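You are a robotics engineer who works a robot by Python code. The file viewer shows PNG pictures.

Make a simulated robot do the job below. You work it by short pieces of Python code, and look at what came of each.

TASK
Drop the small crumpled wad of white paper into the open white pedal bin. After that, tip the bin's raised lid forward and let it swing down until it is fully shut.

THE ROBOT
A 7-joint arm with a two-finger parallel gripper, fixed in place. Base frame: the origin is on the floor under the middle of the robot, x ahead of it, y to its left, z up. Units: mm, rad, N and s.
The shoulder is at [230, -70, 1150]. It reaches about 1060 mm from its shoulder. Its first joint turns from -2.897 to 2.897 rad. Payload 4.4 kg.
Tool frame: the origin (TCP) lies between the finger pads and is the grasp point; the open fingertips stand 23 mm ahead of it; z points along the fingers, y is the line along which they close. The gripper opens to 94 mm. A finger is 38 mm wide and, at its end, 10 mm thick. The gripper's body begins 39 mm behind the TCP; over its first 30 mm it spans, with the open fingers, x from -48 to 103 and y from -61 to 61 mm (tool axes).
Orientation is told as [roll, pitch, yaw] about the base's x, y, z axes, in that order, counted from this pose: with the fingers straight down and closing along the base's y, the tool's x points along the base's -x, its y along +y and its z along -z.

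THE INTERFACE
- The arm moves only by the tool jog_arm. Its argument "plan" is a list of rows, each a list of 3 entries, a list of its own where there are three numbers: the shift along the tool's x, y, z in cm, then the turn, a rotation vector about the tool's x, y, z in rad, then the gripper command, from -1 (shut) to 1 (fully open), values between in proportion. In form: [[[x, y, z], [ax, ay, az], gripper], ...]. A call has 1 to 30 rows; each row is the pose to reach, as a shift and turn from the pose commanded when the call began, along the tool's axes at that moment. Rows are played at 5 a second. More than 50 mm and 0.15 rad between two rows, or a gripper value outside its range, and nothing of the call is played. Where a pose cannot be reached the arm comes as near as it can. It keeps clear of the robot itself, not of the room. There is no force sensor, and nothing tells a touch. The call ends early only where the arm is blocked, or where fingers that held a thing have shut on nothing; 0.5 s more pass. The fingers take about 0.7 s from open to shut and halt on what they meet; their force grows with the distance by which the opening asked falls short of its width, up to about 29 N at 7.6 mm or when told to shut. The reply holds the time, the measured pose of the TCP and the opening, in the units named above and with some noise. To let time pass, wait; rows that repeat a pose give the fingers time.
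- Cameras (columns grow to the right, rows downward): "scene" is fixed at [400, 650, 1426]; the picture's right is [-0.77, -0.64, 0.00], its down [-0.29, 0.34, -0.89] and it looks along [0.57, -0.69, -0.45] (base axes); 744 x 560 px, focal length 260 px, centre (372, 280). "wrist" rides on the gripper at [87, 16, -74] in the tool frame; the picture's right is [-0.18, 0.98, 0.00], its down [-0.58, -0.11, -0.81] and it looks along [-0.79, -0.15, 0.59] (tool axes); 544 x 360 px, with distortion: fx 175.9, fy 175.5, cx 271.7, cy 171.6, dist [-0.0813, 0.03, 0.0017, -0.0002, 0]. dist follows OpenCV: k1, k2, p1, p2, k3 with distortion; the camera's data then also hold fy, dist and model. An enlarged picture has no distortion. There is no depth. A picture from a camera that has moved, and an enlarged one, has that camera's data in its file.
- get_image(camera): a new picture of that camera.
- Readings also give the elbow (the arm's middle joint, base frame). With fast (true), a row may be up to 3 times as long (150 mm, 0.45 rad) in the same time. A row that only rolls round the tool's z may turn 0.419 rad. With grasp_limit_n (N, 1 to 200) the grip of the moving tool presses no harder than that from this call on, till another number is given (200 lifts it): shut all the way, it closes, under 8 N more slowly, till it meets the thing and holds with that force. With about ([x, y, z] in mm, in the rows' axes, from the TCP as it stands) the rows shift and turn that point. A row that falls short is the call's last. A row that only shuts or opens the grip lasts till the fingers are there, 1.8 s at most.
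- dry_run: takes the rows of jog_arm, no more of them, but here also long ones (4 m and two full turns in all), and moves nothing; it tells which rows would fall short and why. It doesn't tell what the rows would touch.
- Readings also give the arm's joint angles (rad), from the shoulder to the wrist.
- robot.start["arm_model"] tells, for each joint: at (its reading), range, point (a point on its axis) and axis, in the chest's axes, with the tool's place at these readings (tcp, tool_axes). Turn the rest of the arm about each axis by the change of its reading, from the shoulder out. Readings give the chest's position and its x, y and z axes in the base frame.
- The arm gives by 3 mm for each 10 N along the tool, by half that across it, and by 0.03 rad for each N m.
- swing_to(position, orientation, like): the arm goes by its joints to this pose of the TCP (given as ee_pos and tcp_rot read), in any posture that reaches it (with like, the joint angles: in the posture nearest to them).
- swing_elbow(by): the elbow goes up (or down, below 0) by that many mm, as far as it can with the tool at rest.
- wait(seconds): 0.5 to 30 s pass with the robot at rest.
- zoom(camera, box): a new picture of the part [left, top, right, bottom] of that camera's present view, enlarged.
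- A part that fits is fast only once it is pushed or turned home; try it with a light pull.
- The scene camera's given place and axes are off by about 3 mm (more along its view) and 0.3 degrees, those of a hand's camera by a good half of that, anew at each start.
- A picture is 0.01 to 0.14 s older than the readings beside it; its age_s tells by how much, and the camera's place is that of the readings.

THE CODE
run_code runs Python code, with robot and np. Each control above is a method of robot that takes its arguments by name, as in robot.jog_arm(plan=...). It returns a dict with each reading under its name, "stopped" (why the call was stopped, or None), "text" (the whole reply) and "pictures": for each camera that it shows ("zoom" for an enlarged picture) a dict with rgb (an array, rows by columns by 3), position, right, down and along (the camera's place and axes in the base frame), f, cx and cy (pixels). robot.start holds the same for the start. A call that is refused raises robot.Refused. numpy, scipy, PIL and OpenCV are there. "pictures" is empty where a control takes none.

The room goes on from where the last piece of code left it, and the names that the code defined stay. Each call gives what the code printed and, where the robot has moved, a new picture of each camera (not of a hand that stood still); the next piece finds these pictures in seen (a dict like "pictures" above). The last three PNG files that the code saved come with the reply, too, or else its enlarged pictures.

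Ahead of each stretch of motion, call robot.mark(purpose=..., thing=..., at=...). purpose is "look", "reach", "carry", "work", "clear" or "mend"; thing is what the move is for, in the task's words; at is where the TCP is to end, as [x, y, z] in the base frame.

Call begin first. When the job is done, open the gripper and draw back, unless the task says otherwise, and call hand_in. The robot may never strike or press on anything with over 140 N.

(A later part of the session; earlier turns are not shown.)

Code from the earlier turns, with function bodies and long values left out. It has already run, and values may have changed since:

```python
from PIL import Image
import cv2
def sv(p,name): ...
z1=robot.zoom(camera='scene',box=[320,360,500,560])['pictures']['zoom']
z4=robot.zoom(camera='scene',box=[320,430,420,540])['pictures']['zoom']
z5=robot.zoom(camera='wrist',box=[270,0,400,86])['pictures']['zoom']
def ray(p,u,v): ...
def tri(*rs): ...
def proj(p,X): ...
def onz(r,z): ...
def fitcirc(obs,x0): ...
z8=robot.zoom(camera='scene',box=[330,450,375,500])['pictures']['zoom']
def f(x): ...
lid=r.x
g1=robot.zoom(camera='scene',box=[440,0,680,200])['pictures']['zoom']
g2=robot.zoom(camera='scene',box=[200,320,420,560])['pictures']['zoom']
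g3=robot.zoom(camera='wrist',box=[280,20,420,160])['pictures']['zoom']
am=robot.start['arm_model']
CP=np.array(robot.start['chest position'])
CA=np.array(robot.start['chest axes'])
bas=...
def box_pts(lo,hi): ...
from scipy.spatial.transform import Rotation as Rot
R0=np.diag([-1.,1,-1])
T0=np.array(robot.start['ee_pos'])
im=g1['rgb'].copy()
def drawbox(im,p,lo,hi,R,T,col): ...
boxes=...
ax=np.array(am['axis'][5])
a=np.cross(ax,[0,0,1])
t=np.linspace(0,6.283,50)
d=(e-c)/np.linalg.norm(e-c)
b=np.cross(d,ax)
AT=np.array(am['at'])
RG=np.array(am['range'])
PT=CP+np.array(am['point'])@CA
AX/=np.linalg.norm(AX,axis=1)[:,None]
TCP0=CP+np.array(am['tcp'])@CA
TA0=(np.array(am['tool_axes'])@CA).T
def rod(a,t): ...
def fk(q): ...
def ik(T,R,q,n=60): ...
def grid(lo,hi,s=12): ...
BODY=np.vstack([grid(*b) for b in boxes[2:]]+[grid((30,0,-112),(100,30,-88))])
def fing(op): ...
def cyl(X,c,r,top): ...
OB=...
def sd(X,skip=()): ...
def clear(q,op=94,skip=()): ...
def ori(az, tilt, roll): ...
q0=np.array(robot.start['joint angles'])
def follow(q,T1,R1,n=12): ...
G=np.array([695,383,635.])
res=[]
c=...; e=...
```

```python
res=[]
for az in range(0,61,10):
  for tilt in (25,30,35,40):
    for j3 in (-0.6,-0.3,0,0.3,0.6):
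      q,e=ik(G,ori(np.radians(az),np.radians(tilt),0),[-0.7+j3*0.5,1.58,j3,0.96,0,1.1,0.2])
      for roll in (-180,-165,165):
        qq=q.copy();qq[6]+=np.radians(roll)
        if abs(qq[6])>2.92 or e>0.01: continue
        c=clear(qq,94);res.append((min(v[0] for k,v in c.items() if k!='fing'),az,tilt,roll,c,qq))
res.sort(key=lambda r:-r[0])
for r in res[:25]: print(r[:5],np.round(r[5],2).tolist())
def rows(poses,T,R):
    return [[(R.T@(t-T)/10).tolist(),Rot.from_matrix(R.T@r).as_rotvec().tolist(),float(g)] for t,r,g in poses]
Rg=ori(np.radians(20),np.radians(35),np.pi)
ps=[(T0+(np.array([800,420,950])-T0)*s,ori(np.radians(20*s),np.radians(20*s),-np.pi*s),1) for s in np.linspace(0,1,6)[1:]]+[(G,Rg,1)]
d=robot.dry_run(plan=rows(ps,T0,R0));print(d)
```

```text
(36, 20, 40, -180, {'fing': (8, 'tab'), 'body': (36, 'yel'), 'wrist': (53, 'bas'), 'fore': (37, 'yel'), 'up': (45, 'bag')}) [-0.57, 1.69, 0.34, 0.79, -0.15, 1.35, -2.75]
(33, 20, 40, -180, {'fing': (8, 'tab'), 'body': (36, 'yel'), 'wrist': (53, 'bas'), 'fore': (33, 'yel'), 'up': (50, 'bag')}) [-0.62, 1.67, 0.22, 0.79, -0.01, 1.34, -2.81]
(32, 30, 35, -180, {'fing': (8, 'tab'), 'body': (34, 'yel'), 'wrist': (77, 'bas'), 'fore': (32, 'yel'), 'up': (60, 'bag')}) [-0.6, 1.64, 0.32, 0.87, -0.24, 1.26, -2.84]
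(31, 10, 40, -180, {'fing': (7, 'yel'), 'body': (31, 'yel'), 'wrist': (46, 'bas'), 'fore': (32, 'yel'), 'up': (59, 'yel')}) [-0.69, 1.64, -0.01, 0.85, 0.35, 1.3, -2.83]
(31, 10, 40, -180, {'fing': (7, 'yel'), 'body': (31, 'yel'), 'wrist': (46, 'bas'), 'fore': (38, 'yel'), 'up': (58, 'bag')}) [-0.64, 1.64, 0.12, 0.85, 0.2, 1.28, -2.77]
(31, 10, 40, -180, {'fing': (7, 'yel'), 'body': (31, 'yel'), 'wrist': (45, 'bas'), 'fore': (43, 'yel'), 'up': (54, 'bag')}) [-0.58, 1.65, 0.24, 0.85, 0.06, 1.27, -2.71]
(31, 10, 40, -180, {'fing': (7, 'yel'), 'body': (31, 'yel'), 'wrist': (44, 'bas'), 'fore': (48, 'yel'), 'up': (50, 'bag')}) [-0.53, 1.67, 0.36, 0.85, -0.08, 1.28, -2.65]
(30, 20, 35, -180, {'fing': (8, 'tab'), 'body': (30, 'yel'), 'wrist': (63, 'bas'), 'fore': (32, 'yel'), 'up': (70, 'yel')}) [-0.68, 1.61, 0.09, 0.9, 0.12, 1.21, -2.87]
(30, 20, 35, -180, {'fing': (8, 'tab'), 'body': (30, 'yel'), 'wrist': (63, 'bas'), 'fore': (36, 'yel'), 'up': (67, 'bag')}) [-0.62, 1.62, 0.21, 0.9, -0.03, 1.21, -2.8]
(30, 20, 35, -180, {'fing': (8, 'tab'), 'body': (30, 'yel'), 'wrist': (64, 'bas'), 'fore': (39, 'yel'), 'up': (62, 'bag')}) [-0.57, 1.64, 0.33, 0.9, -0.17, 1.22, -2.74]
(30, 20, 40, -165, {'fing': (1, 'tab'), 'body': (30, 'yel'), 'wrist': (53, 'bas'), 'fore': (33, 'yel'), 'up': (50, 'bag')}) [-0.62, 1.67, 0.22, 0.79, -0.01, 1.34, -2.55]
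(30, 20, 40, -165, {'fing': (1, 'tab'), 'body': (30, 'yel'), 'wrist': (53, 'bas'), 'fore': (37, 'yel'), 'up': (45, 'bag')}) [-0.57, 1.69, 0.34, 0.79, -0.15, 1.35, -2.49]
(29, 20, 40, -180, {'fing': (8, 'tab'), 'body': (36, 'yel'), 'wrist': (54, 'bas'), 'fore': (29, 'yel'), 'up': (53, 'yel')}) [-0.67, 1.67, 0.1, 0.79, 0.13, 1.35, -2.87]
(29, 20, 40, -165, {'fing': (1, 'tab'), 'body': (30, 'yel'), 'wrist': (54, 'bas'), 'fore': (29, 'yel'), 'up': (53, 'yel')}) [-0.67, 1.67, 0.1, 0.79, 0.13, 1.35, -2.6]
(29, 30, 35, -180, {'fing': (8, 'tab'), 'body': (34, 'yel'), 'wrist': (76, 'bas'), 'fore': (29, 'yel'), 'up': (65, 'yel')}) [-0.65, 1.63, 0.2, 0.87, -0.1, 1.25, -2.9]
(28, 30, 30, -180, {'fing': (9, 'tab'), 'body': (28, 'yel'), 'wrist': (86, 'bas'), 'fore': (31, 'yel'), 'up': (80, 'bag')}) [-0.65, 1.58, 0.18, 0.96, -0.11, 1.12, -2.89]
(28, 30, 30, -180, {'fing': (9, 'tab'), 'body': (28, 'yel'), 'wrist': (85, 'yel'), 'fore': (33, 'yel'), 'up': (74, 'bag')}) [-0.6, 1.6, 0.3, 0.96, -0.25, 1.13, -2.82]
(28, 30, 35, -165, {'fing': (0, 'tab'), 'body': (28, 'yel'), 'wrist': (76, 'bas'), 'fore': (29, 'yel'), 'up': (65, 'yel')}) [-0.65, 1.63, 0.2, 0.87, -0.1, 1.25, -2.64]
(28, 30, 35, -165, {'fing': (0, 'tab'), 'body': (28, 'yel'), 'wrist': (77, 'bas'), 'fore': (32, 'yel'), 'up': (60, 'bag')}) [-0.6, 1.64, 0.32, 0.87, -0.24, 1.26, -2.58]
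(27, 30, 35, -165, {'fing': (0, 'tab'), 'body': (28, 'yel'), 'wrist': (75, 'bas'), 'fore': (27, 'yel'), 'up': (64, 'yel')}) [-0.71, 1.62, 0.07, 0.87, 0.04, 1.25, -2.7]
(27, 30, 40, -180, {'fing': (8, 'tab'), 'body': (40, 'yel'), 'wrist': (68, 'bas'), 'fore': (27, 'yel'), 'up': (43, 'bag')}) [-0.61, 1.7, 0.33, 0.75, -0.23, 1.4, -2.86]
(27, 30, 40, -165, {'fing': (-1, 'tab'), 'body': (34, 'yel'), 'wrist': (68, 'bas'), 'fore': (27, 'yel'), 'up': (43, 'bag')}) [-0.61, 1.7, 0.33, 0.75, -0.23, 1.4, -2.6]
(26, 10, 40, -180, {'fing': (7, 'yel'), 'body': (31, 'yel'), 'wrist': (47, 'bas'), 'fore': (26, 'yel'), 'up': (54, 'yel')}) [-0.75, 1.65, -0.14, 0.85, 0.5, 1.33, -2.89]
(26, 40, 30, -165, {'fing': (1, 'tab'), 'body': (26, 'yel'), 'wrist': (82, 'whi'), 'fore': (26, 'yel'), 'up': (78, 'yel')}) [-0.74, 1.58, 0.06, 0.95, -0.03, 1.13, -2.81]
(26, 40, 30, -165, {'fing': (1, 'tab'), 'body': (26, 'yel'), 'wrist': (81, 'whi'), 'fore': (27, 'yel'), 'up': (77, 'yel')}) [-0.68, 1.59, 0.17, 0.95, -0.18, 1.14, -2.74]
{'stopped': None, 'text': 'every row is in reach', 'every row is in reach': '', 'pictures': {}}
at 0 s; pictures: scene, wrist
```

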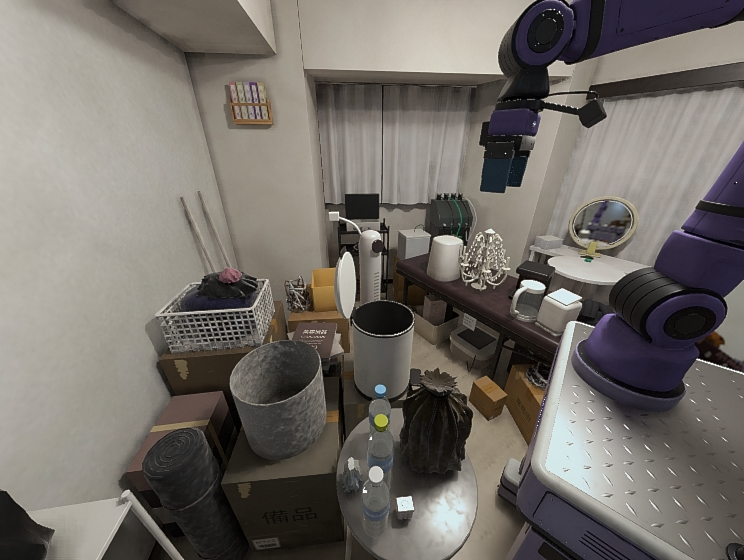

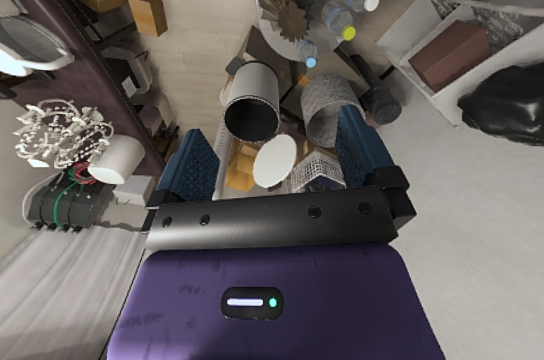

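```python
from scipy.interpolate import CubicSpline,PchipInterpolator
D=np.radians
def path(wps,vmax=45,wmax=0.135,ramp=3):
    # waypoints: x,y,z,az,tilt,roll (deg),grip
    W=np.array(wps,float);u=np.r_[0,np.cumsum(np.linalg.norm(np.diff(W[:,:3],axis=0),axis=1)+1e-3)]
    S=PchipInterpolator(u,W)(np.linspace(0,u[-1],500));Rs=Rot.from_matrix([ori(*D(s[3:6])) for s in S])
    c=np.r_[0,np.cumsum(np.maximum(np.linalg.norm(np.diff(S[:,:3],axis=0),axis=1)/vmax,(Rs[:-1].inv()*Rs[1:]).magnitude()/wmax))]
    n=1
    while True:
        v=np.array([min(1,(i+1)/ramp,(n-i)/ramp) for i in range(n)])
        if v.sum()>=c[-1]:break
        n+=1
    cs=np.cumsum(v)/v.sum()*c[-1]
    O=np.stack([np.interp(cs,c,S[:,j]) for j in range(7)],1)
    return [(o[:3],ori(*D(o[3:6])),float(np.clip(o[6],-1,1))) for o in O]
def check(ps,q,skip=()):
    for t,r,g in ps:
        q,e=ik(t,r,q);print(t,round(e,3),clear(q,47*(g+1),skip),np.round(q,2).tolist())
    return q
Tc,Rc=T0.copy(),R0.copy();qn=q0.copy()
def go(ps,**k):
    global Tc,Rc,qn,last
    last=robot.jog_arm(plan=rows(ps,Tc,Rc),**k);print(last['text'])
    Tc,Rc=ps[-1][0].copy(),ps[-1][1].copy();qn=np.array(last['joint angles'])
    Rm=Rot.from_euler('xyz',last['tcp_rot']).as_matrix()@R0
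    print('err',np.array(last['ee_pos'])-Tc,round(Rot.from_matrix(Rm@Rc.T).magnitude(),3),last['stopped'])
p1=path([[*T0,0,0,0,1],[700,310,1130,12,10,-95,1],[765,408,890,20,27,-165,1],[755,407,765,22,35,-178,1]],wmax=0.143)
print(len(p1));q=check(p1,qn)
p2=path([[755,407,765,22,35,-178,1],[728,396,688,22,35,-178,1],[*G,22,35,-178,1]],vmax=25);check(p2,q)
print(robot.dry_run(plan=rows(p1+[p2[-1]],Tc,Rc))['text'])
```

```text
28
[ 535.1  132.1 1383.3] 0.0 {'fing': (460, 'bag'), 'body': (522, 'bag'), 'wrist': (615, 'bag'), 'fore': (605, 'bag'), 'up': (471, 'bag')} [-0.52, -0.19, 0.06, 1.99, 0.01, 1.34, 0.52]
[ 545.8  142.5 1372. ] 0.0 {'fing': (449, 'bag'), 'body': (511, 'bag'), 'wrist': (604, 'bag'), 'fore': (594, 'bag'), 'up': (468, 'bag')} [-0.53, -0.15, 0.05, 1.99, 0.01, 1.31, 0.44]
[ 561.4  158.  1354.7] 0.0 {'fing': (431, 'bag'), 'body': (493, 'bag'), 'wrist': (587, 'bag'), 'fore': (577, 'bag'), 'up': (463, 'bag')} [-0.55, -0.1, 0.05, 1.98, 0.01, 1.27, 0.31]
[ 576.5  173.1 1336.9] 0.0 {'fing': (413, 'bag'), 'body': (475, 'bag'), 'wrist': (569, 'bag'), 'fore': (559, 'bag'), 'up': (458, 'bag')} [-0.56, -0.04, 0.05, 1.96, 0.01, 1.24, 0.18]
[ 591.2  187.9 1318.7] 0.0 {'fing': (395, 'bag'), 'body': (456, 'bag'), 'wrist': (550, 'bag'), 'fore': (541, 'bag'), 'up': (453, 'bag')} [-0.57, 0.02, 0.05, 1.95, 0.02, 1.2, 0.05]
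[ 605.3  202.4 1300. ] 0.0 {'fing': (376, 'bag'), 'body': (438, 'bag'), 'wrist': (531, 'bag'), 'fore': (522, 'bag'), 'up': (447, 'bag')} [-0.57, 0.07, 0.05, 1.93, 0.02, 1.18, -0.09]
[ 619.   216.6 1280.9] 0.0 {'fing': (357, 'bag'), 'body': (419, 'bag'), 'wrist': (512, 'bag'), 'fore': (503, 'bag'), 'up': (441, 'bag')} [-0.57, 0.13, 0.06, 1.9, 0.02, 1.15, -0.22]
[ 632.   230.4 1261.4] 0.0 {'fing': (338, 'bag'), 'body': (400, 'bag'), 'wrist': (493, 'bag'), 'fore': (484, 'bag'), 'up': (435, 'bag')} [-0.56, 0.19, 0.08, 1.88, 0.02, 1.13, -0.35]
[ 644.5  243.9 1241.5] 0.0 {'fing': (320, 'bag'), 'body': (381, 'bag'), 'wrist': (475, 'bag'), 'fore': (466, 'bag'), 'up': (429, 'bag')} [-0.55, 0.25, 0.1, 1.85, 0.02, 1.11, -0.49]
[ 656.4  257.1 1221.3] 0.0 {'fing': (304, 'bag'), 'body': (363, 'bag'), 'wrist': (457, 'bag'), 'fore': (448, 'bag'), 'up': (422, 'bag')} [-0.54, 0.31, 0.12, 1.83, 0.01, 1.1, -0.61]
[ 667.6  270.  1200.7] 0.0 {'fing': (286, 'bag'), 'body': (345, 'bag'), 'wrist': (440, 'bag'), 'fore': (431, 'bag'), 'up': (415, 'bag')} [-0.53, 0.37, 0.14, 1.8, 0.01, 1.08, -0.74]
[ 678.2  282.5 1179.7] 0.0 {'fing': (268, 'bag'), 'body': (328, 'bag'), 'wrist': (423, 'bag'), 'fore': (414, 'bag'), 'up': (408, 'bag')} [-0.52, 0.42, 0.17, 1.76, -0.01, 1.08, -0.87]
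[ 688.1  294.6 1158.4] 0.0 {'fing': (250, 'bag'), 'body': (310, 'bag'), 'wrist': (406, 'bag'), 'fore': (398, 'bag'), 'up': (400, 'bag')} [-0.5, 0.48, 0.2, 1.73, -0.02, 1.07, -0.99]
[ 697.3  306.4 1136.8] 0.0 {'fing': (232, 'bag'), 'body': (292, 'bag'), 'wrist': (390, 'bag'), 'fore': (382, 'bag'), 'up': (393, 'bag')} [-0.49, 0.54, 0.23, 1.69, -0.04, 1.07, -1.11]
[ 705.9  318.  1115.2] 0.0 {'fing': (216, 'bag'), 'body': (275, 'bag'), 'wrist': (376, 'bag'), 'fore': (368, 'bag'), 'up': (385, 'bag')} [-0.48, 0.6, 0.26, 1.65, -0.06, 1.07, -1.22]
[ 714.2  329.8 1094.2] 0.0 {'fing': (202, 'bag'), 'body': (260, 'bag'), 'wrist': (363, 'bag'), 'fore': (356, 'bag'), 'up': (377, 'bag')} [-0.47, 0.66, 0.29, 1.61, -0.09, 1.08, -1.34]
[ 722.3  341.6 1073.6] 0.0 {'fing': (192, 'bag'), 'body': (248, 'bag'), 'wrist': (351, 'yel'), 'fore': (342, 'yel'), 'up': (369, 'bag')} [-0.46, 0.73, 0.32, 1.56, -0.12, 1.1, -1.46]
[ 730.1  353.3 1052.8] 0.0 {'fing': (180, 'yel'), 'body': (239, 'bag'), 'wrist': (335, 'yel'), 'fore': (325, 'yel'), 'up': (360, 'bag')} [-0.45, 0.79, 0.35, 1.5, -0.14, 1.12, -1.57]
[ 737.6  364.7 1031.6] 0.0 {'fing': (163, 'yel'), 'body': (224, 'yel'), 'wrist': (320, 'yel'), 'fore': (310, 'yel'), 'up': (351, 'bag')} [-0.45, 0.86, 0.38, 1.45, -0.17, 1.14, -1.69]
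[ 744.7  375.7 1009.6] 0.0 {'fing': (146, 'yel'), 'body': (208, 'yel'), 'wrist': (305, 'yel'), 'fore': (295, 'yel'), 'up': (339, 'bag')} [-0.44, 0.93, 0.41, 1.38, -0.2, 1.18, -1.81]
[751.3 386.1 986.4] 0.0 {'fing': (131, 'yel'), 'body': (191, 'yel'), 'wrist': (290, 'yel'), 'fore': (280, 'yel'), 'up': (326, 'bag')} [-0.44, 1.0, 0.44, 1.32, -0.23, 1.21, -1.93]
[757.2 395.5 961.1] 0.0 {'fing': (116, 'yel'), 'body': (174, 'yel'), 'wrist': (274, 'yel'), 'fore': (265, 'yel'), 'up': (309, 'bag')} [-0.44, 1.07, 0.46, 1.24, -0.26, 1.25, -2.06]
[762.1 403.3 932.6] 0.0 {'fing': (105, 'yel'), 'body': (158, 'yel'), 'wrist': (258, 'yel'), 'fore': (250, 'yel'), 'up': (289, 'bag')} [-0.44, 1.15, 0.49, 1.17, -0.29, 1.3, -2.19]
[764.9 407.9 897.2] 0.0 {'fing': (99, 'yel'), 'body': (137, 'bas'), 'wrist': (234, 'bas'), 'fore': (228, 'yel'), 'up': (259, 'bag')} [-0.45, 1.24, 0.51, 1.09, -0.32, 1.34, -2.32]
[764.3 408.  853.1] 0.0 {'fing': (88, 'yel'), 'body': (87, 'bas'), 'wrist': (186, 'bas'), 'fore': (195, 'bas'), 'up': (219, 'bag')} [-0.46, 1.34, 0.53, 1.01, -0.34, 1.38, -2.45]
[761.1 407.7 808.9] 0.0 {'fing': (83, 'yel'), 'body': (42, 'bas'), 'wrist': (139, 'bas'), 'fore': (149, 'bas'), 'up': (178, 'bag')} [-0.47, 1.43, 0.54, 0.92, -0.36, 1.42, -2.55]
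[757.4 407.3 779.6] 0.0 {'fing': (81, 'yel'), 'body': (29, 'bas'), 'wrist': (109, 'bas'), 'fore': (120, 'bas'), 'up': (149, 'bag')} [-0.48, 1.5, 0.54, 0.86, -0.37, 1.44, -2.61]
[755. 407. 765.] 0.0 {'fing': (79, 'yel'), 'body': (24, 'bas'), 'wrist': (95, 'bas'), 'fore': (106, 'bas'), 'up': (135, 'bag')} [-0.49, 1.53, 0.54, 0.82, -0.37, 1.46, -2.64]
[753.1 406.2 757.1] 0.0 {'fing': (77, 'yel'), 'body': (23, 'bas'), 'wrist': (89, 'bas'), 'fore': (100, 'bas'), 'up': (129, 'bag')} [-0.49, 1.54, 0.54, 0.82, -0.37, 1.45, -2.64]
[748.8 404.4 741.5] 0.0 {'fing': (72, 'yel'), 'body': (25, 'bas'), 'wrist': (77, 'bas'), 'fore': (90, 'bas'), 'up': (118, 'bag')} [-0.49, 1.56, 0.54, 0.82, -0.38, 1.43, -2.64]
[740.9 401.2 718.7] 0.0 {'fing': (64, 'yel'), 'body': (31, 'bas'), 'wrist': (66, 'bas'), 'fore': (76, 'bas'), 'up': (103, 'bag')} [-0.5, 1.59, 0.53, 0.82, -0.38, 1.4, -2.64]
[731.8 397.5 696.4] 0.0 {'fing': (55, 'yel'), 'body': (38, 'bas'), 'wrist': (58, 'bas'), 'fore': (68, 'bas'), 'up': (88, 'bag')} [-0.5, 1.61, 0.53, 0.82, -0.39, 1.37, -2.64]
[721.3 393.3 674.7] 0.0 {'fing': (44, 'yel'), 'body': (47, 'bas'), 'wrist': (56, 'bas'), 'fore': (65, 'bas'), 'up': (74, 'bag')} [-0.5, 1.64, 0.52, 0.84, -0.39, 1.34, -2.64]
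[708.9 388.4 654.3] 0.0 {'fing': (27, 'tab'), 'body': (45, 'yel'), 'wrist': (59, 'bas'), 'fore': (55, 'yel'), 'up': (62, 'bag')} [-0.5, 1.66, 0.52, 0.86, -0.4, 1.3, -2.63]
[699.7 384.9 641.3] 0.0 {'fing': (14, 'tab'), 'body': (36, 'yel'), 'wrist': (64, 'bas'), 'fore': (46, 'yel'), 'up': (54, 'bag')} [-0.5, 1.67, 0.51, 0.88, -0.4, 1.27, -2.63]
[695. 383. 635.] 0.0 {'fing': (7, 'tab'), 'body': (31, 'yel'), 'wrist': (68, 'bas'), 'fore': (42, 'yel'), 'up': (50, 'bag')} [-0.5, 1.67, 0.51, 0.89, -0.4, 1.26, -2.62]
would fall short: row 24, 25, 26, 27, 28 (row 24: joint 6, 7 at its end (1 is at the shoulder); short by 3.0 mm and 0.157 rad; another posture of the arm reaches the last pose)
at 0 s; pictures: scene, wrist
```

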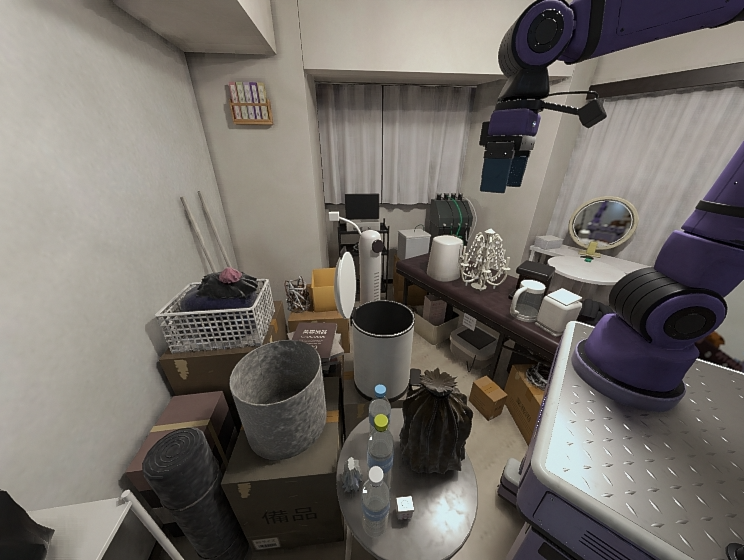

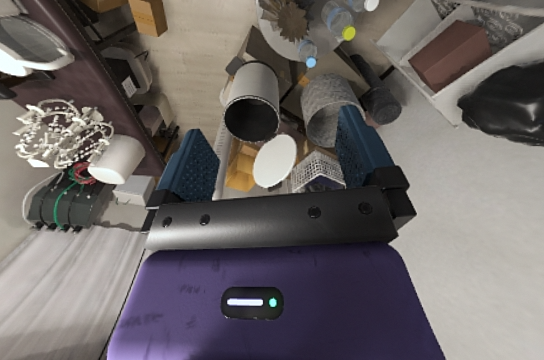

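```python
print([round(np.linalg.norm(r[1]),2) for r in rows(p1,Tc,Rc)])
for az,tl,rl in [(22,35,-178),(22,33,-170),(28,32,-175),(28,32,-170),(20,35,-180)]:
    p=path([[*T0,0,0,0,1],[700,310,1130,12,10,-95,1],[748,404,890,az-2,tl-8,rl+13,1],[740,402,765,az,tl,rl,1]],wmax=0.143)
    print(az,tl,rl,len(p),robot.dry_run(plan=rows(p+[(G,p[-1][1],1)],Tc,Rc))['text'])
```

```text
[np.float64(0.05), np.float64(0.14), np.float64(0.28), np.float64(0.42), np.float64(0.56), np.float64(0.7), np.float64(0.85), np.float64(0.99), np.float64(1.13), np.float64(1.27), np.float64(1.41), np.float64(1.55), np.float64(1.69), np.float64(1.83), np.float64(1.97), np.float64(2.11), np.float64(2.25), np.float64(2.39), np.float64(2.53), np.float64(2.66), np.float64(2.8), np.float64(2.94), np.float64(3.07), np.float64(3.08), np.float64(2.96), np.float64(2.87), np.float64(2.83), np.float64(2.81)]
22 35 -178 28 would fall short: row 24, 25 (row 24: joint 7 at its end (1 is at the shoulder); short by 1.0 mm and 0.122 rad; another posture of the arm reaches the last pose)
22 33 -170 27 would fall short: row 24, 25, 26, 27, 28 (row 24: joint 7 at its end (1 is at the shoulder); short by 1.0 mm and 0.175 rad; another posture of the arm reaches the last pose)
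28 32 -175 28 would fall short: row 24 (row 24: joint 7 at its end (1 is at the shoulder); short by 1.0 mm and 0.07 rad; another posture of the arm reaches the last pose)
28 32 -170 28 would fall short: row 24, 25, 26, 29 (row 24: joint 7 at its end (1 is at the shoulder); short by 1.0 mm and 0.157 rad; another posture of the arm reaches the last pose)
20 35 -180 28 would fall short: row 24, 25 (row 24: joint 7 at its end (1 is at the shoulder); short by 1.0 mm and 0.122 rad; another posture of the arm reaches the last pose)
at 0 s; pictures: scene, wrist
```

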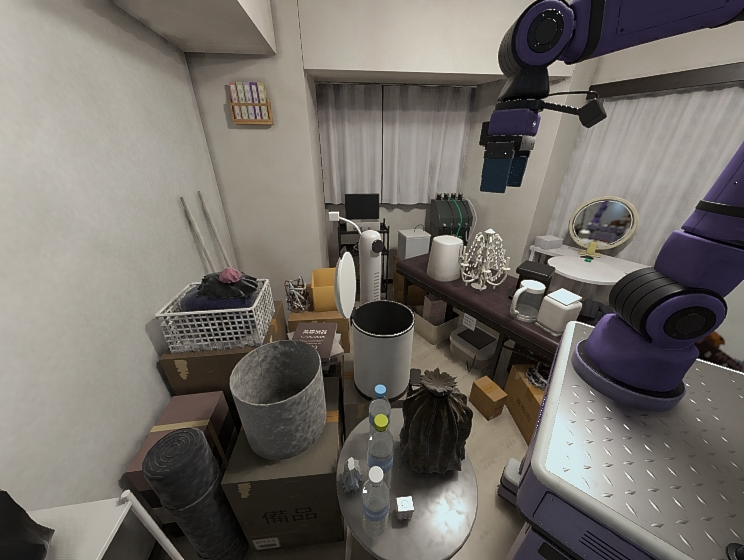

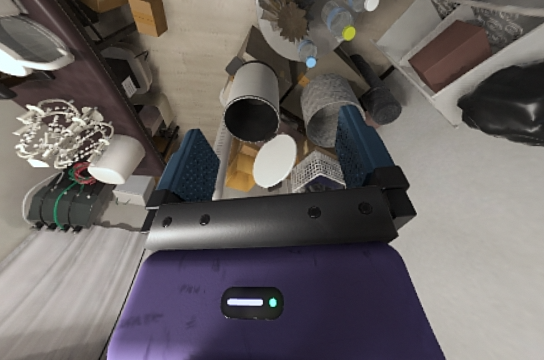

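```python
def rows(poses,T,R):
    out=[];pv=np.zeros(3)
    for t,r,g in poses:
        v=Rot.from_matrix(R.T@r).as_rotvec();n=np.linalg.norm(v)
        if n>1e-6:
            w=v*(1-2*np.pi/n)
            if np.linalg.norm(w-pv)<np.linalg.norm(v-pv): v=w
        pv=v;out.append([(R.T@(t-T)/10).tolist(),v.tolist(),float(g)])
    return out
p1=path([[*T0,0,0,0,1],[690,305,1130,12,10,-95,1],[748,404,890,22,26,-165,1],[740,402,765,24,33,-179,1]],wmax=0.143)
print(len(p1),robot.dry_run(plan=rows(p1+[(G,p1[-1][1],1)],Tc,Rc))['text'])
p2=path([[740,402,765,24,33,-179,1],[725,396,688,24,33,-179,1],[*G,24,33,-179,1]],vmax=25)
q=check(p1[-8:]+p2,[-0.7,1.0,0.1,1.3,0,1.2,-2.1])
```

```text
28 every row is in reach
[736.1 382.1 985.4] 0.0 {'fing': (123, 'yel'), 'body': (184, 'yel'), 'wrist': (282, 'yel'), 'fore': (271, 'yel'), 'up': (337, 'bag')} [-0.63, 0.93, 0.11, 1.38, 0.04, 1.16, -2.13]
[741.3 391.5 960.5] 0.0 {'fing': (107, 'yel'), 'body': (166, 'yel'), 'wrist': (266, 'yel'), 'fore': (255, 'yel'), 'up': (324, 'bag')} [-0.62, 1.0, 0.15, 1.31, 0.01, 1.19, -2.25]
[745.5 399.2 932.4] 0.0 {'fing': (93, 'yel'), 'body': (148, 'yel'), 'wrist': (248, 'yel'), 'fore': (238, 'yel'), 'up': (307, 'bag')} [-0.61, 1.07, 0.18, 1.24, -0.02, 1.22, -2.37]
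[747.9 403.8 898. ] 0.0 {'fing': (84, 'yel'), 'body': (129, 'yel'), 'wrist': (227, 'yel'), 'fore': (218, 'yel'), 'up': (281, 'bag')} [-0.6, 1.15, 0.21, 1.18, -0.05, 1.25, -2.49]
[747.5 403.9 854. ] 0.0 {'fing': (74, 'yel'), 'body': (96, 'bas'), 'wrist': (197, 'bas'), 'fore': (189, 'yel'), 'up': (242, 'bag')} [-0.59, 1.24, 0.24, 1.11, -0.08, 1.28, -2.61]
[745.1 403.4 809.4] 0.0 {'fing': (69, 'yel'), 'body': (56, 'bas'), 'wrist': (151, 'bas'), 'fore': (160, 'yel'), 'up': (202, 'bag')} [-0.58, 1.34, 0.26, 1.03, -0.1, 1.3, -2.71]
[742.  402.6 779.7] 0.0 {'fing': (68, 'yel'), 'body': (45, 'bas'), 'wrist': (121, 'bas'), 'fore': (132, 'bas'), 'up': (175, 'bag')} [-0.59, 1.4, 0.27, 0.98, -0.11, 1.32, -2.76]
[740. 402. 765.] 0.0 {'fing': (66, 'yel'), 'body': (41, 'bas'), 'wrist': (108, 'bas'), 'fore': (119, 'bas'), 'up': (162, 'bag')} [-0.59, 1.43, 0.27, 0.95, -0.12, 1.33, -2.78]
[739.6 401.9 757.1] 0.0 {'fing': (66, 'yel'), 'body': (38, 'bas'), 'wrist': (101, 'bas'), 'fore': (113, 'bas'), 'up': (156, 'bag')} [-0.59, 1.45, 0.27, 0.94, -0.12, 1.33, -2.78]
[737.9 401.3 741.5] 0.0 {'fing': (64, 'yel'), 'body': (38, 'bas'), 'wrist': (90, 'bas'), 'fore': (102, 'bas'), 'up': (143, 'bag')} [-0.59, 1.48, 0.27, 0.92, -0.12, 1.32, -2.78]
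[733.4 399.5 718.4] 0.0 {'fing': (59, 'yel'), 'body': (42, 'bas'), 'wrist': (77, 'bas'), 'fore': (88, 'bas'), 'up': (126, 'bag')} [-0.6, 1.51, 0.26, 0.9, -0.12, 1.31, -2.79]
[727.3 397.  695.8] 0.0 {'fing': (53, 'yel'), 'body': (46, 'bas'), 'wrist': (66, 'bas'), 'fore': (78, 'bas'), 'up': (110, 'bag')} [-0.6, 1.55, 0.26, 0.88, -0.12, 1.28, -2.79]
[719.5 393.7 673.8] 0.0 {'fing': (45, 'yel'), 'body': (52, 'bas'), 'wrist': (62, 'bas'), 'fore': (65, 'yel'), 'up': (94, 'bag')} [-0.6, 1.58, 0.26, 0.88, -0.13, 1.26, -2.79]
[708.3 388.8 653.6] 0.0 {'fing': (27, 'tab'), 'body': (44, 'yel'), 'wrist': (66, 'bas'), 'fore': (50, 'yel'), 'up': (81, 'bag')} [-0.61, 1.6, 0.26, 0.89, -0.13, 1.22, -2.79]
[699.6 385.  641.1] 0.0 {'fing': (14, 'tab'), 'body': (34, 'yel'), 'wrist': (69, 'bas'), 'fore': (40, 'yel'), 'up': (74, 'bag')} [-0.61, 1.61, 0.26, 0.91, -0.13, 1.19, -2.79]
[695. 383. 635.] 0.0 {'fing': (8, 'tab'), 'body': (29, 'yel'), 'wrist': (72, 'bas'), 'fore': (35, 'yel'), 'up': (70, 'bag')} [-0.61, 1.61, 0.26, 0.92, -0.13, 1.18, -2.79]
at 0 s; pictures: scene, wrist
```

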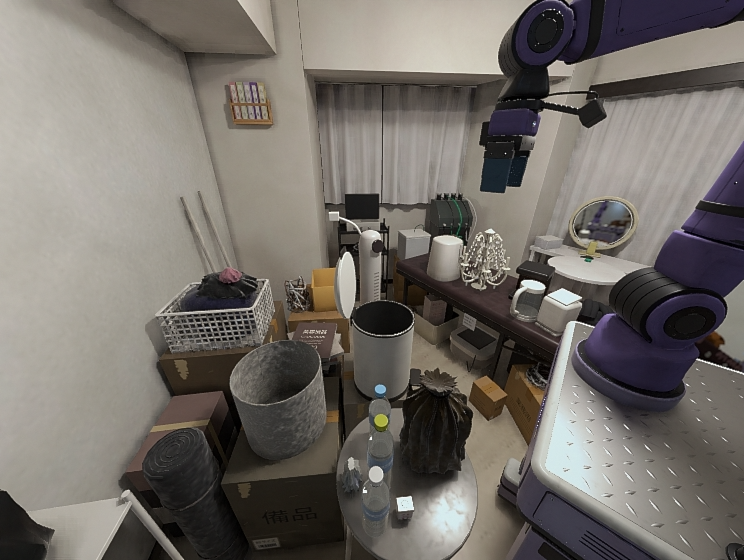

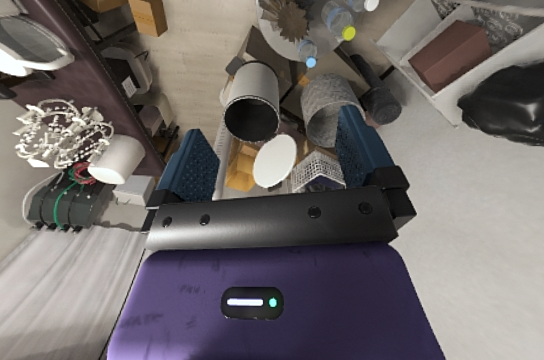

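```python
robot.mark(purpose='reach',thing='crumpled wad of white paper',at=[740,402,765])
go(p1)
print(clear(qn))
w1=robot.zoom(camera='wrist',box=[170,0,370,132])['pictures']['zoom']
s1=robot.zoom(camera='scene',box=[250,330,470,530])['pictures']['zoom']
```

```text
t: 6.1
ee_pos: [739.5, 403.4, 764.3]
tcp_rot: [0.013, -0.574, -2.745]
opening: 93.9
joint angles: [-0.468, 1.484, 0.56, 0.951, -0.417, 1.37, -2.632]
elbow: [638.4, 162.5, 1154.0]
joints allow a turn about the tool's z of: [6.283, -0.524]
chest position: [231.5, 0.9, 1150.2]
chest axes: [[1.0, 0.0, -0.0016], [0.0, 1.0, -0.0005], [0.0016, 0.0005, 1.0]]
err [-0.5  1.4 -0.7] 0.002 None
{'fing': (65, 'yel'), 'body': (43, 'bas'), 'wrist': (109, 'bas'), 'fore': (121, 'bas'), 'up': (148, 'bag')}
at 6 s; pictures: scene, wrist, 027_zoom.png, 028_zoom.png
```

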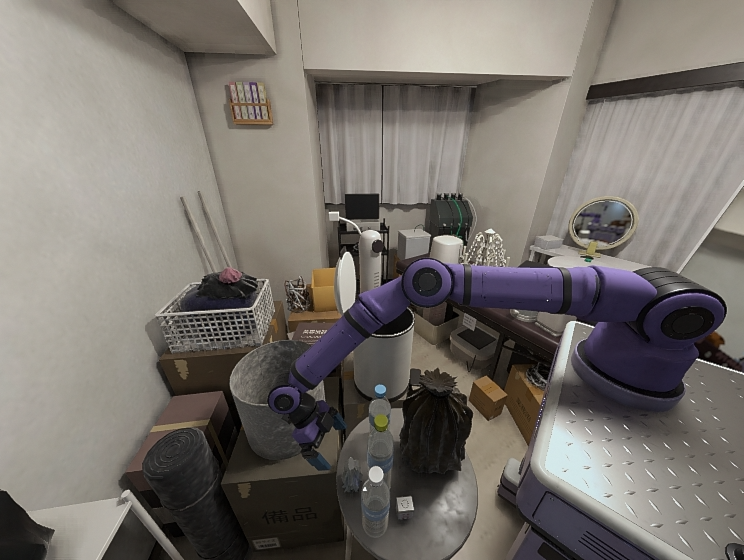

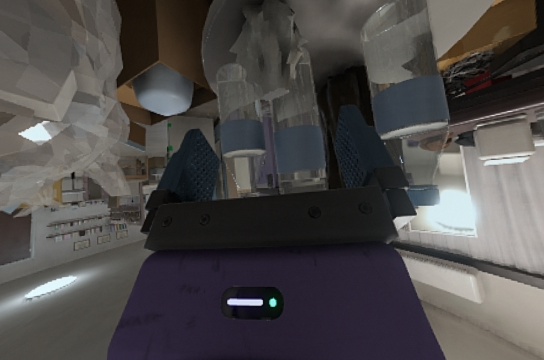

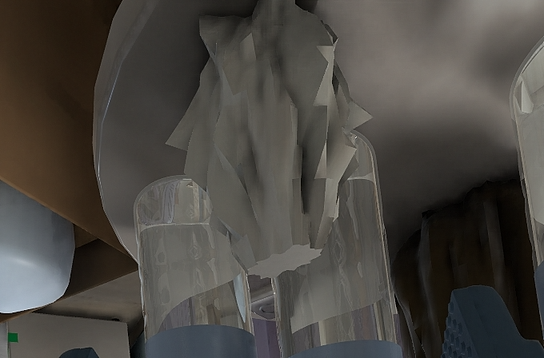

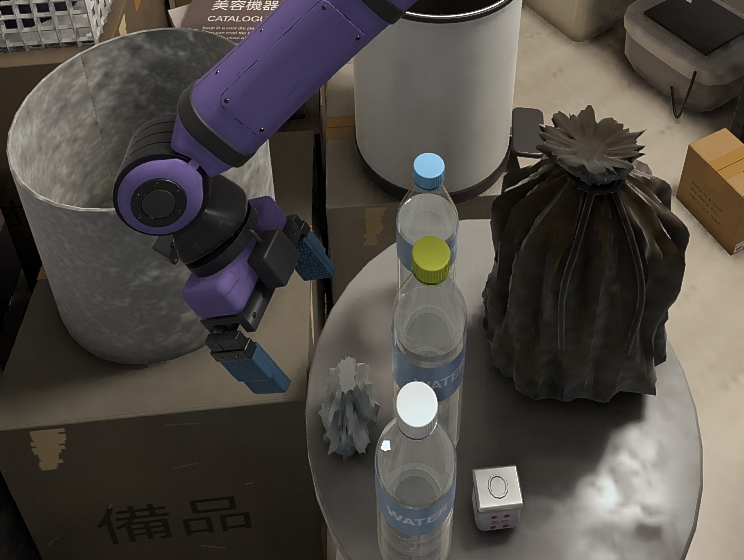

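```python
top,e=tri(ray(w1,284,261),ray(z8,357,152));print(top,e)
Rg=Rc.copy();u=np.array([np.cos(D(24)),np.sin(D(24)),0])
for nm,px in [('L',(166,143)),('R',(372,116)),('Lb',(199,17)),('Rb',(337,38)),('Lt',(215,215)),('Rt',(338,212)),('Lm',(185,170)),('Rm',(356,150))]:
    o,d=ray(w1,*px);P=o+d*((top-o)@u)/(d@u);print(nm,P,round((P-G)@Rg[:,1],1))
for nm,px in [('L',(240,305)),('R',(487,280))]:
    print(nm,[onz(ray(z8,*px),z) for z in (620,630)])
w2=robot.zoom(camera='wrist',box=[0,0,300,230])['pictures']['zoom']
q=check(p2[-3:],qn)
```

```text
[692.5 382.1 692.9] [1.4 1.4]
L [675.5 420.3 634.2] -42.0
R [709.2 344.6 644. ] 41.0
Lb [683.4 402.5 583.7] -22.9
Rb [705.5 353.  609.2] 31.4
Lt [682.6 404.3 669.3] -24.1
Rt [702.3 360.2 678.7] 24.3
Lm [678.3 413.9 647.7] -34.9
Rm [706.2 351.4 655.9] 33.6
L [array([719.2, 400.6, 620. ]), array([715.2, 403.7, 630. ])]
R [array([676.1, 357.7, 620. ]), array([672.7, 361.3, 630. ])]
[708.3 388.8 653.6] 0.0 {'fing': (27, 'tab'), 'body': (44, 'yel'), 'wrist': (68, 'bas'), 'fore': (54, 'yel'), 'up': (65, 'bag')} [-0.49, 1.65, 0.53, 0.89, -0.45, 1.26, -2.65]
[699.6 385.  641.1] 0.0 {'fing': (14, 'tab'), 'body': (34, 'yel'), 'wrist': (71, 'bas'), 'fore': (45, 'yel'), 'up': (58, 'bag')} [-0.49, 1.66, 0.53, 0.91, -0.45, 1.23, -2.64]
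[695. 383. 635.] 0.0 {'fing': (8, 'tab'), 'body': (29, 'yel'), 'wrist': (75, 'bas'), 'fore': (40, 'yel'), 'up': (54, 'bag')} [-0.49, 1.66, 0.53, 0.92, -0.45, 1.22, -2.64]
at 6 s; pictures: 030_zoom.png
```

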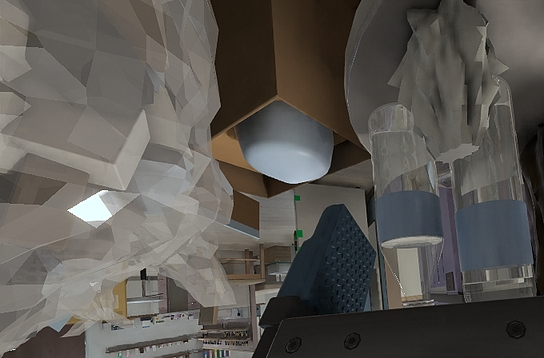

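```python
tab,res=fitcirc([(z1,[(169,335),(182,265),(212,195),(250,161),(561,385),(553,320),(222,478),(187,410)]),(z5,[(100,255),(200,242),(260,208),(300,168),(50,228),(10,186)]),(w1,[(140,0),(115,60),(101,130),(105,185),(122,240)])],[600,255,600,200]);print(tab,res)
for z in (600,610,620): print(z,onz(ray(w1,199,17),z),onz(ray(w1,337,38),z),onz(ray(z8,262,412),z),onz(ray(z8,280,475),z),onz(ray(z8,436,467),z))
G=np.array([692,382,648.])
ims=[]
for p in (w1,z8):
    im=p['rgb'].copy()
    for lo,hi in [((-19,47,-30),(19,58,23)),((-19,-58,-30),(19,-47,23))]: drawbox(im,p,lo,hi,Rg,G,(0,255,0))
    for z in (610,630,650,670,693):
        q=proj(p,np.array([692,382,z])+30*np.stack([np.cos(t),np.sin(t),0*t],1));cv2.polylines(im,[q.astype(np.int32)],True,(255,0,0))
    ims.append(im)
Image.fromarray(ims[0]).save('a.png');Image.fromarray(ims[1]).save('b.png')
```

```text
[598.3 255.9 597.6 195.7] [ 2.6 -1.9  4.6  3.8 -0.4 -1.1 -0.8 -1.2  1.1 -5.3 -3.  -2.8 -0.6 -0.3
  1.6  0.9  0.1 -0.5  3.4]
600 [697.2 405.  600. ] [697.7 348.7 600. ] [706.2 407.3 600. ] [693.5 413.7 600. ] [665.7 388.5 600. ]
610 [705.7 406.6 610. ] [706.2 353.4 610. ] [702.5 410.2 610. ] [689.9 416.6 610. ] [662.5 391.7 610. ]
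620 [714.2 408.2 620. ] [714.6 358.1 620. ] [698.8 413.1 620. ] [686.4 419.4 620. ] [659.2 394.8 620. ]
at 6 s; pictures: a.png, b.png
```

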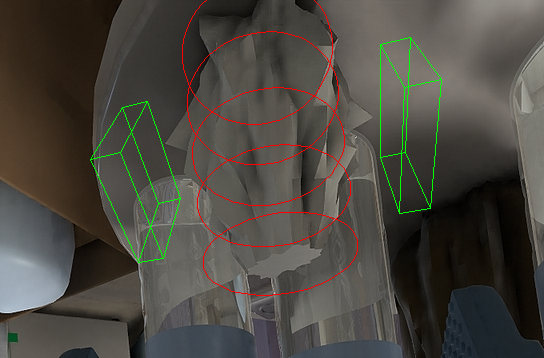

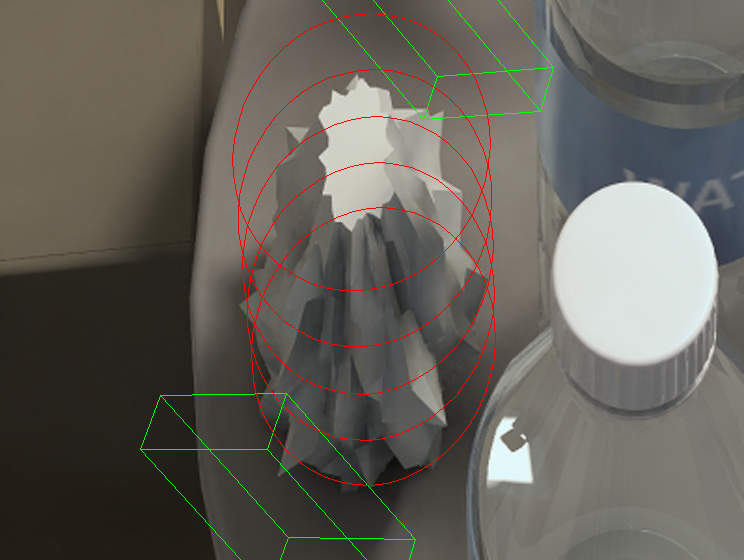

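```python
G=np.array([698,384,656.])
p2=path([[740,402,765,24,33,-179,1],[723,395,702,24,33,-179,1],[*G,24,33,-179,1]],vmax=25)
q=check(p2,qn)
robot.mark(purpose='reach',thing='crumpled wad of white paper',at=G.tolist())
go(p2+[(G,p2[-1][1],-1)],grasp_limit_n=12)
print(clear(qn,last['opening']))
s1=robot.zoom(camera='scene',box=[280,380,430,530])['pictures']['zoom']
```

```text
[738.7 401.5 757.2] 0.0 {'fing': (65, 'yel'), 'body': (39, 'bas'), 'wrist': (101, 'bas'), 'fore': (113, 'bas'), 'up': (141, 'bag')} [-0.47, 1.5, 0.56, 0.94, -0.42, 1.37, -2.64]
[735.4 400.2 741.6] 0.0 {'fing': (62, 'yel'), 'body': (40, 'bas'), 'wrist': (91, 'bas'), 'fore': (103, 'bas'), 'up': (130, 'bag')} [-0.47, 1.52, 0.55, 0.93, -0.42, 1.35, -2.64]
[728.9 397.5 718.8] 0.0 {'fing': (55, 'yel'), 'body': (45, 'bas'), 'wrist': (81, 'bas'), 'fore': (91, 'bas'), 'up': (114, 'bag')} [-0.48, 1.55, 0.55, 0.93, -0.43, 1.33, -2.64]
[720.9 394.1 696.6] 0.0 {'fing': (46, 'yel'), 'body': (51, 'bas'), 'wrist': (73, 'bas'), 'fore': (81, 'yel'), 'up': (98, 'bag')} [-0.48, 1.58, 0.54, 0.92, -0.44, 1.3, -2.64]
[710.4 389.5 675.6] 0.0 {'fing': (36, 'yel'), 'body': (46, 'yel'), 'wrist': (72, 'bas'), 'fore': (65, 'yel'), 'up': (84, 'bag')} [-0.48, 1.6, 0.54, 0.94, -0.44, 1.26, -2.64]
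[702.3 385.9 662.4] 0.0 {'fing': (28, 'yel'), 'body': (37, 'yel'), 'wrist': (75, 'bas'), 'fore': (56, 'yel'), 'up': (76, 'bag')} [-0.48, 1.62, 0.53, 0.95, -0.45, 1.24, -2.63]
[698. 384. 656.] 0.0 {'fing': (24, 'yel'), 'body': (32, 'yel'), 'wrist': (76, 'bas'), 'fore': (51, 'yel'), 'up': (72, 'bag')} [-0.48, 1.62, 0.53, 0.96, -0.45, 1.22, -2.63]
t: 10.2
ee_pos: [697.5, 384.8, 655.4]
tcp_rot: [0.012, -0.582, -2.743]
opening: 66.7
joint angles: [-0.482, 1.621, 0.531, 0.96, -0.449, 1.23, -2.628]
elbow: [630.0, 165.1, 1089.9]
joints allow a turn about the tool's z of: [6.283, -0.524]
chest position: [231.5, 0.9, 1150.2]
chest axes: [[1.0, 0.0, -0.0016], [0.0, 1.0, -0.0006], [0.0016, 0.0006, 1.0]]
err [-0.5  0.8 -0.6] 0.006 None
{'fing': (18, 'yel'), 'body': (32, 'yel'), 'wrist': (77, 'bas'), 'fore': (51, 'yel'), 'up': (72, 'bag')}
at 10 s; pictures: scene, wrist, 032_zoom.png
```

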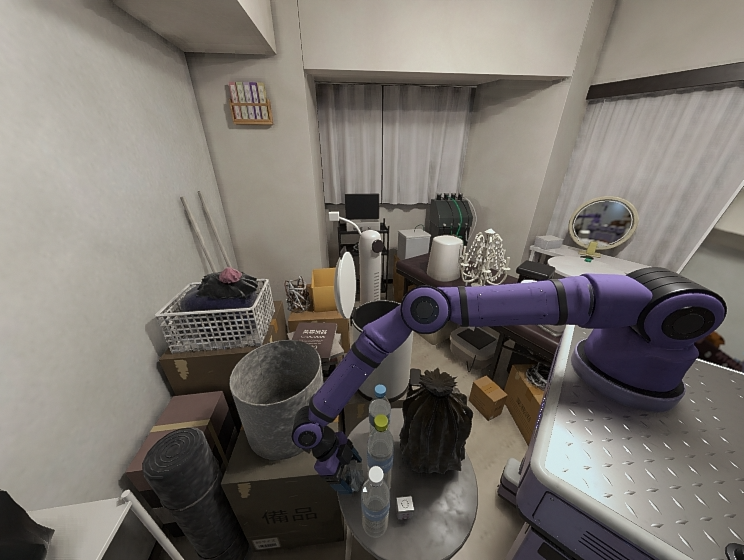

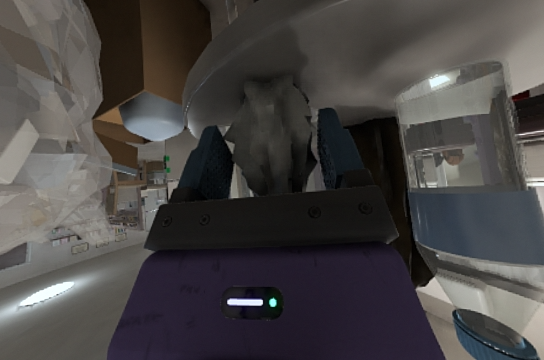

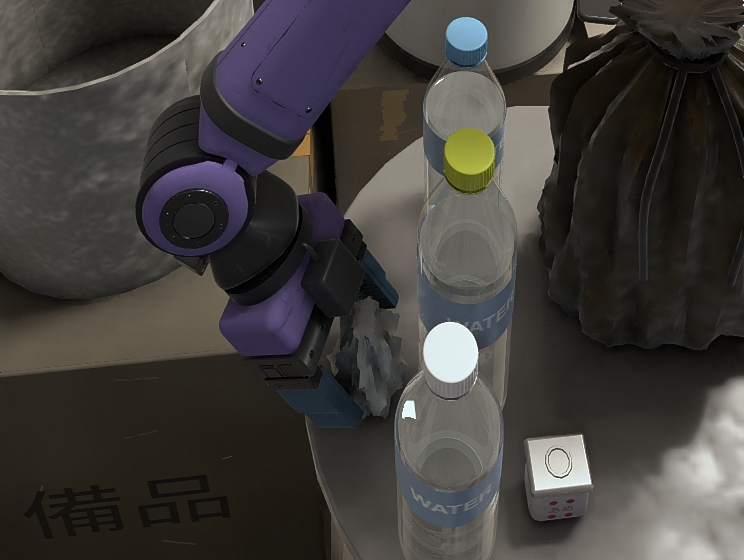

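```python
LC=lid[:3].copy();LN=np.array([np.cos(lid[3])*np.cos(lid[4]),np.sin(lid[3])*np.cos(lid[4]),np.sin(lid[4])])
def sd(X,skip=()):
    o={k:np.min([cyl(X,*c) for c in v],0) for k,v in OB.items() if k not in skip}
    if 'lid' not in skip:
        Y=X-LC-10*LN;h=Y@LN;r=np.linalg.norm(Y-np.outer(h,LN),axis=1)
        o['lid']=np.hypot(np.maximum(np.abs(h)-12,0),np.maximum(r-127,0))
        a=np.cross(LN,[0,0,1]);a/=np.linalg.norm(a);Y=X-np.array([1035,46,1100])
        o['ltab']=np.linalg.norm(np.maximum(np.abs(np.stack([Y@LN,Y@a,Y[:,2]],1))-[4,38,14],0),axis=1)
    return o
WAD=np.vstack([np.array([692,382,z])+36*np.stack([np.cos(t),np.sin(t),0*t],1) for z in (599,630,660,690)]);WAD=(WAD-Tc)@Rc
DP=np.array([893,-28,865.])
p3=path([[*Tc,24,33,-179,-1],[725,396,725,24,32,-179,-1],[752,385,870,24,20,-172,-1],[785,260,950,24,8,-140,-1],[840,80,955,24,0,-105,-1],[885,-15,925,24,0,-98,-1],[*DP,24,0,-98,-1]],vmax=42)
print(len(p3));q=check(p3,qn)
print([min((round(v.min()),k) for k,v in sd(WAD@r.T+t_).items()) for t_,r,g in p3])
print((WAD@p3[-1][1].T+DP).mean(0))
print(robot.dry_run(plan=rows(p3,Tc,Rc))['text'])
```

```text
21
[703.7 387.2 668.3] 0.0 {'fing': (24, 'yel'), 'body': (39, 'yel'), 'wrist': (76, 'bas'), 'fore': (59, 'yel'), 'up': (80, 'bag')} [-0.48, 1.61, 0.53, 0.96, -0.45, 1.24, -2.63]
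[714.4 392.9 693.4] 0.0 {'fing': (36, 'yel'), 'body': (51, 'yel'), 'wrist': (78, 'bas'), 'fore': (76, 'yel'), 'up': (98, 'bag')} [-0.48, 1.57, 0.54, 0.96, -0.44, 1.27, -2.63]
[727.  396.  733.1] 0.0 {'fing': (49, 'yel'), 'body': (47, 'bas'), 'wrist': (93, 'bas'), 'fore': (104, 'yel'), 'up': (129, 'bag')} [-0.46, 1.51, 0.55, 0.99, -0.44, 1.29, -2.62]
[735.  394.7 774.1] 0.0 {'fing': (56, 'yel'), 'body': (50, 'bas'), 'wrist': (125, 'bas'), 'fore': (130, 'yel'), 'up': (165, 'bag')} [-0.44, 1.42, 0.55, 1.07, -0.44, 1.27, -2.59]
[741.5 392.  815.3] 0.0 {'fing': (61, 'yel'), 'body': (68, 'bas'), 'wrist': (163, 'yel'), 'fore': (155, 'yel'), 'up': (205, 'bag')} [-0.42, 1.33, 0.55, 1.16, -0.44, 1.22, -2.54]
[748.6 387.4 856.3] 0.0 {'fing': (72, 'yel'), 'body': (100, 'yel'), 'wrist': (183, 'yel'), 'fore': (180, 'yel'), 'up': (245, 'bag')} [-0.41, 1.23, 0.54, 1.24, -0.44, 1.16, -2.47]
[758.4 372.8 892.4] 0.0 {'fing': (90, 'yel'), 'body': (122, 'yel'), 'wrist': (204, 'yel'), 'fore': (202, 'yel'), 'up': (269, 'lid')} [-0.38, 1.14, 0.52, 1.33, -0.44, 1.09, -2.38]
[765.4 346.4 915.6] 0.0 {'fing': (98, 'yel'), 'body': (135, 'yel'), 'wrist': (217, 'yel'), 'fore': (217, 'yel'), 'up': (287, 'lid')} [-0.35, 1.06, 0.49, 1.42, -0.43, 1.03, -2.28]
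[771.7 317.3 932.7] 0.0 {'fing': (111, 'yel'), 'body': (148, 'lid'), 'wrist': (205, 'lid'), 'fore': (211, 'lid'), 'up': (303, 'lid')} [-0.32, 0.99, 0.46, 1.49, -0.41, 0.97, -2.19]
[778.4 286.5 944.9] 0.0 {'fing': (121, 'blu'), 'body': (112, 'lid'), 'wrist': (186, 'lid'), 'fore': (192, 'lid'), 'up': (317, 'lid')} [-0.29, 0.94, 0.43, 1.56, -0.4, 0.91, -2.1]
[786.6 254.2 950.3] 0.0 {'fing': (121, 'blu'), 'body': (82, 'lid'), 'wrist': (164, 'lid'), 'fore': (172, 'lid'), 'up': (326, 'lid')} [-0.26, 0.89, 0.39, 1.62, -0.39, 0.84, -2.02]
[795.7 221.7 951.9] 0.0 {'fing': (124, 'blu'), 'body': (66, 'lid'), 'wrist': (142, 'lid'), 'fore': (152, 'lid'), 'up': (333, 'lid')} [-0.23, 0.86, 0.35, 1.67, -0.37, 0.78, -1.95]
[805.  188.5 953.2] 0.0 {'fing': (128, 'bin'), 'body': (55, 'lid'), 'wrist': (125, 'lid'), 'fore': (136, 'lid'), 'up': (338, 'lid')} [-0.2, 0.83, 0.31, 1.71, -0.35, 0.72, -1.88]
[815.5 152.6 954.2] 0.0 {'fing': (104, 'bin'), 'body': (76, 'lid'), 'wrist': (111, 'lid'), 'fore': (123, 'lid'), 'up': (343, 'lid')} [-0.17, 0.81, 0.28, 1.74, -0.33, 0.67, -1.82]
[828.2 113.  954.8] 0.0 {'fing': (89, 'bin'), 'body': (64, 'lid'), 'wrist': (108, 'lid'), 'fore': (112, 'lid'), 'up': (346, 'lid')} [-0.12, 0.8, 0.25, 1.76, -0.3, 0.63, -1.78]
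[842.5  73.7 954.8] 0.0 {'fing': (87, 'bin'), 'body': (70, 'lid'), 'wrist': (111, 'lid'), 'fore': (106, 'lid'), 'up': (346, 'lid')} [-0.06, 0.8, 0.23, 1.75, -0.28, 0.62, -1.78]
[859.2  35.8 949.2] 0.0 {'fing': (81, 'bin'), 'body': (77, 'lid'), 'wrist': (111, 'lid'), 'fore': (100, 'lid'), 'up': (340, 'lid')} [-0.01, 0.82, 0.22, 1.72, -0.27, 0.63, -1.8]
[876.9   0.1 936.6] 0.0 {'fing': (69, 'bin'), 'body': (81, 'lid'), 'wrist': (101, 'lid'), 'fore': (98, 'lid'), 'up': (329, 'lid')} [0.04, 0.86, 0.21, 1.68, -0.27, 0.63, -1.82]
[889.5 -22.7 906.2] 0.0 {'fing': (38, 'bin'), 'body': (81, 'lid'), 'wrist': (95, 'lid'), 'fore': (96, 'lid'), 'up': (306, 'lid')} [0.07, 0.92, 0.2, 1.63, -0.28, 0.61, -1.85]
[892.4 -27.4 878.9] 0.0 {'fing': (11, 'bin'), 'body': (73, 'bin'), 'wrist': (93, 'lid'), 'fore': (94, 'lid'), 'up': (287, 'lid')} [0.07, 0.97, 0.19, 1.61, -0.28, 0.58, -1.85]
[893. -28. 865.] 0.0 {'fing': (-3, 'bin'), 'body': (59, 'bin'), 'wrist': (92, 'lid'), 'fore': (93, 'lid'), 'up': (278, 'lid')} [0.06, 0.99, 0.18, 1.6, -0.29, 0.57, -1.85]
[(12, 'yel'), (24, 'yel'), (36, 'yel'), (40, 'yel'), (47, 'yel'), (58, 'yel'), (73, 'yel'), (85, 'yel'), (80, 'blu'), (79, 'blu'), (80, 'blu'), (87, 'blu'), (94, 'bin'), (73, 'bin'), (54, 'bin'), (39, 'bin'), (33, 'bin'), (21, 'bin'), (-10, 'bin'), (-37, 'bin'), (-51, 'bin')]
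[894.  -29.  852.5]
every row is in reach
at 10 s; pictures: scene, wrist
```

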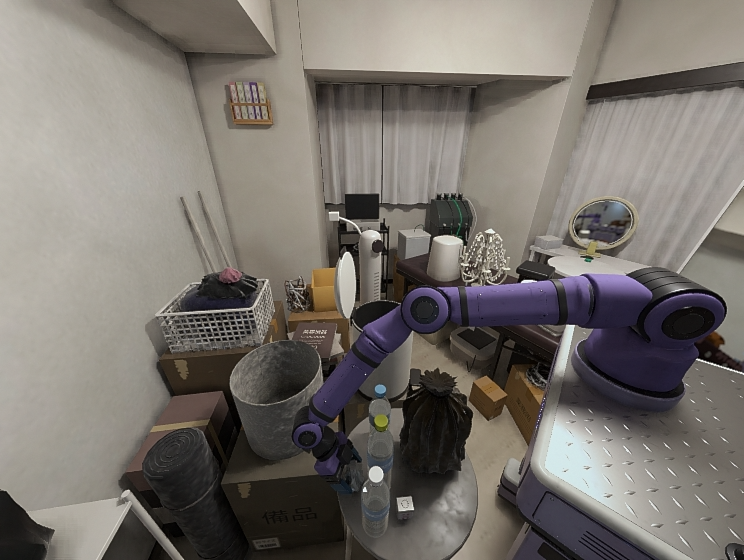

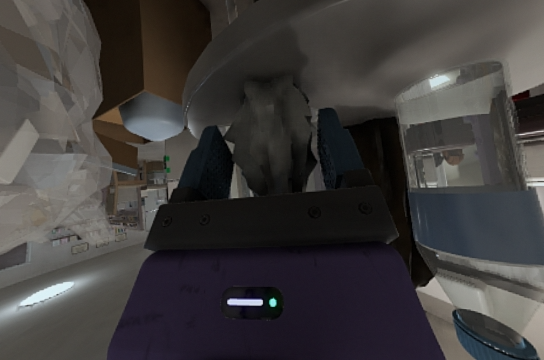

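```python
DP=np.array([900,-33,865.])
p3=path([[*Tc,24,33,-179,-1],[725,396,725,24,32,-179,-1],[752,385,870,24,20,-172,-1],[785,260,950,24,8,-140,-1],[840,80,955,24,0,-105,-1],[890,-19,925,24,0,-98,-1],[*DP,24,0,-98,-1]],vmax=42)
robot.mark(purpose='carry',thing='crumpled wad of white paper',at=DP.tolist())
go(p3)
s1=robot.zoom(camera='scene',box=[300,235,470,365])['pictures']['zoom']
```

```text
t: 15.7
ee_pos: [899.0, -33.1, 866.4]
tcp_rot: [-0.004, 0.0, 2.126]
opening: 56.6
joint angles: [0.059, 0.993, 0.168, 1.595, -0.26, 0.571, -1.874]
elbow: [643.1, -87.5, 1369.6]
joints allow a turn about the tool's z of: [5.934, -1.745]
chest position: [232.0, 0.1, 1149.2]
chest axes: [[1.0, 0.0, -0.0016], [0.0, 1.0, 0.0002], [0.0016, -0.0002, 1.0]]
err [-1.  -0.1  1.4] 0.005 None
at 16 s; pictures: scene, wrist, 037_zoom.png
```

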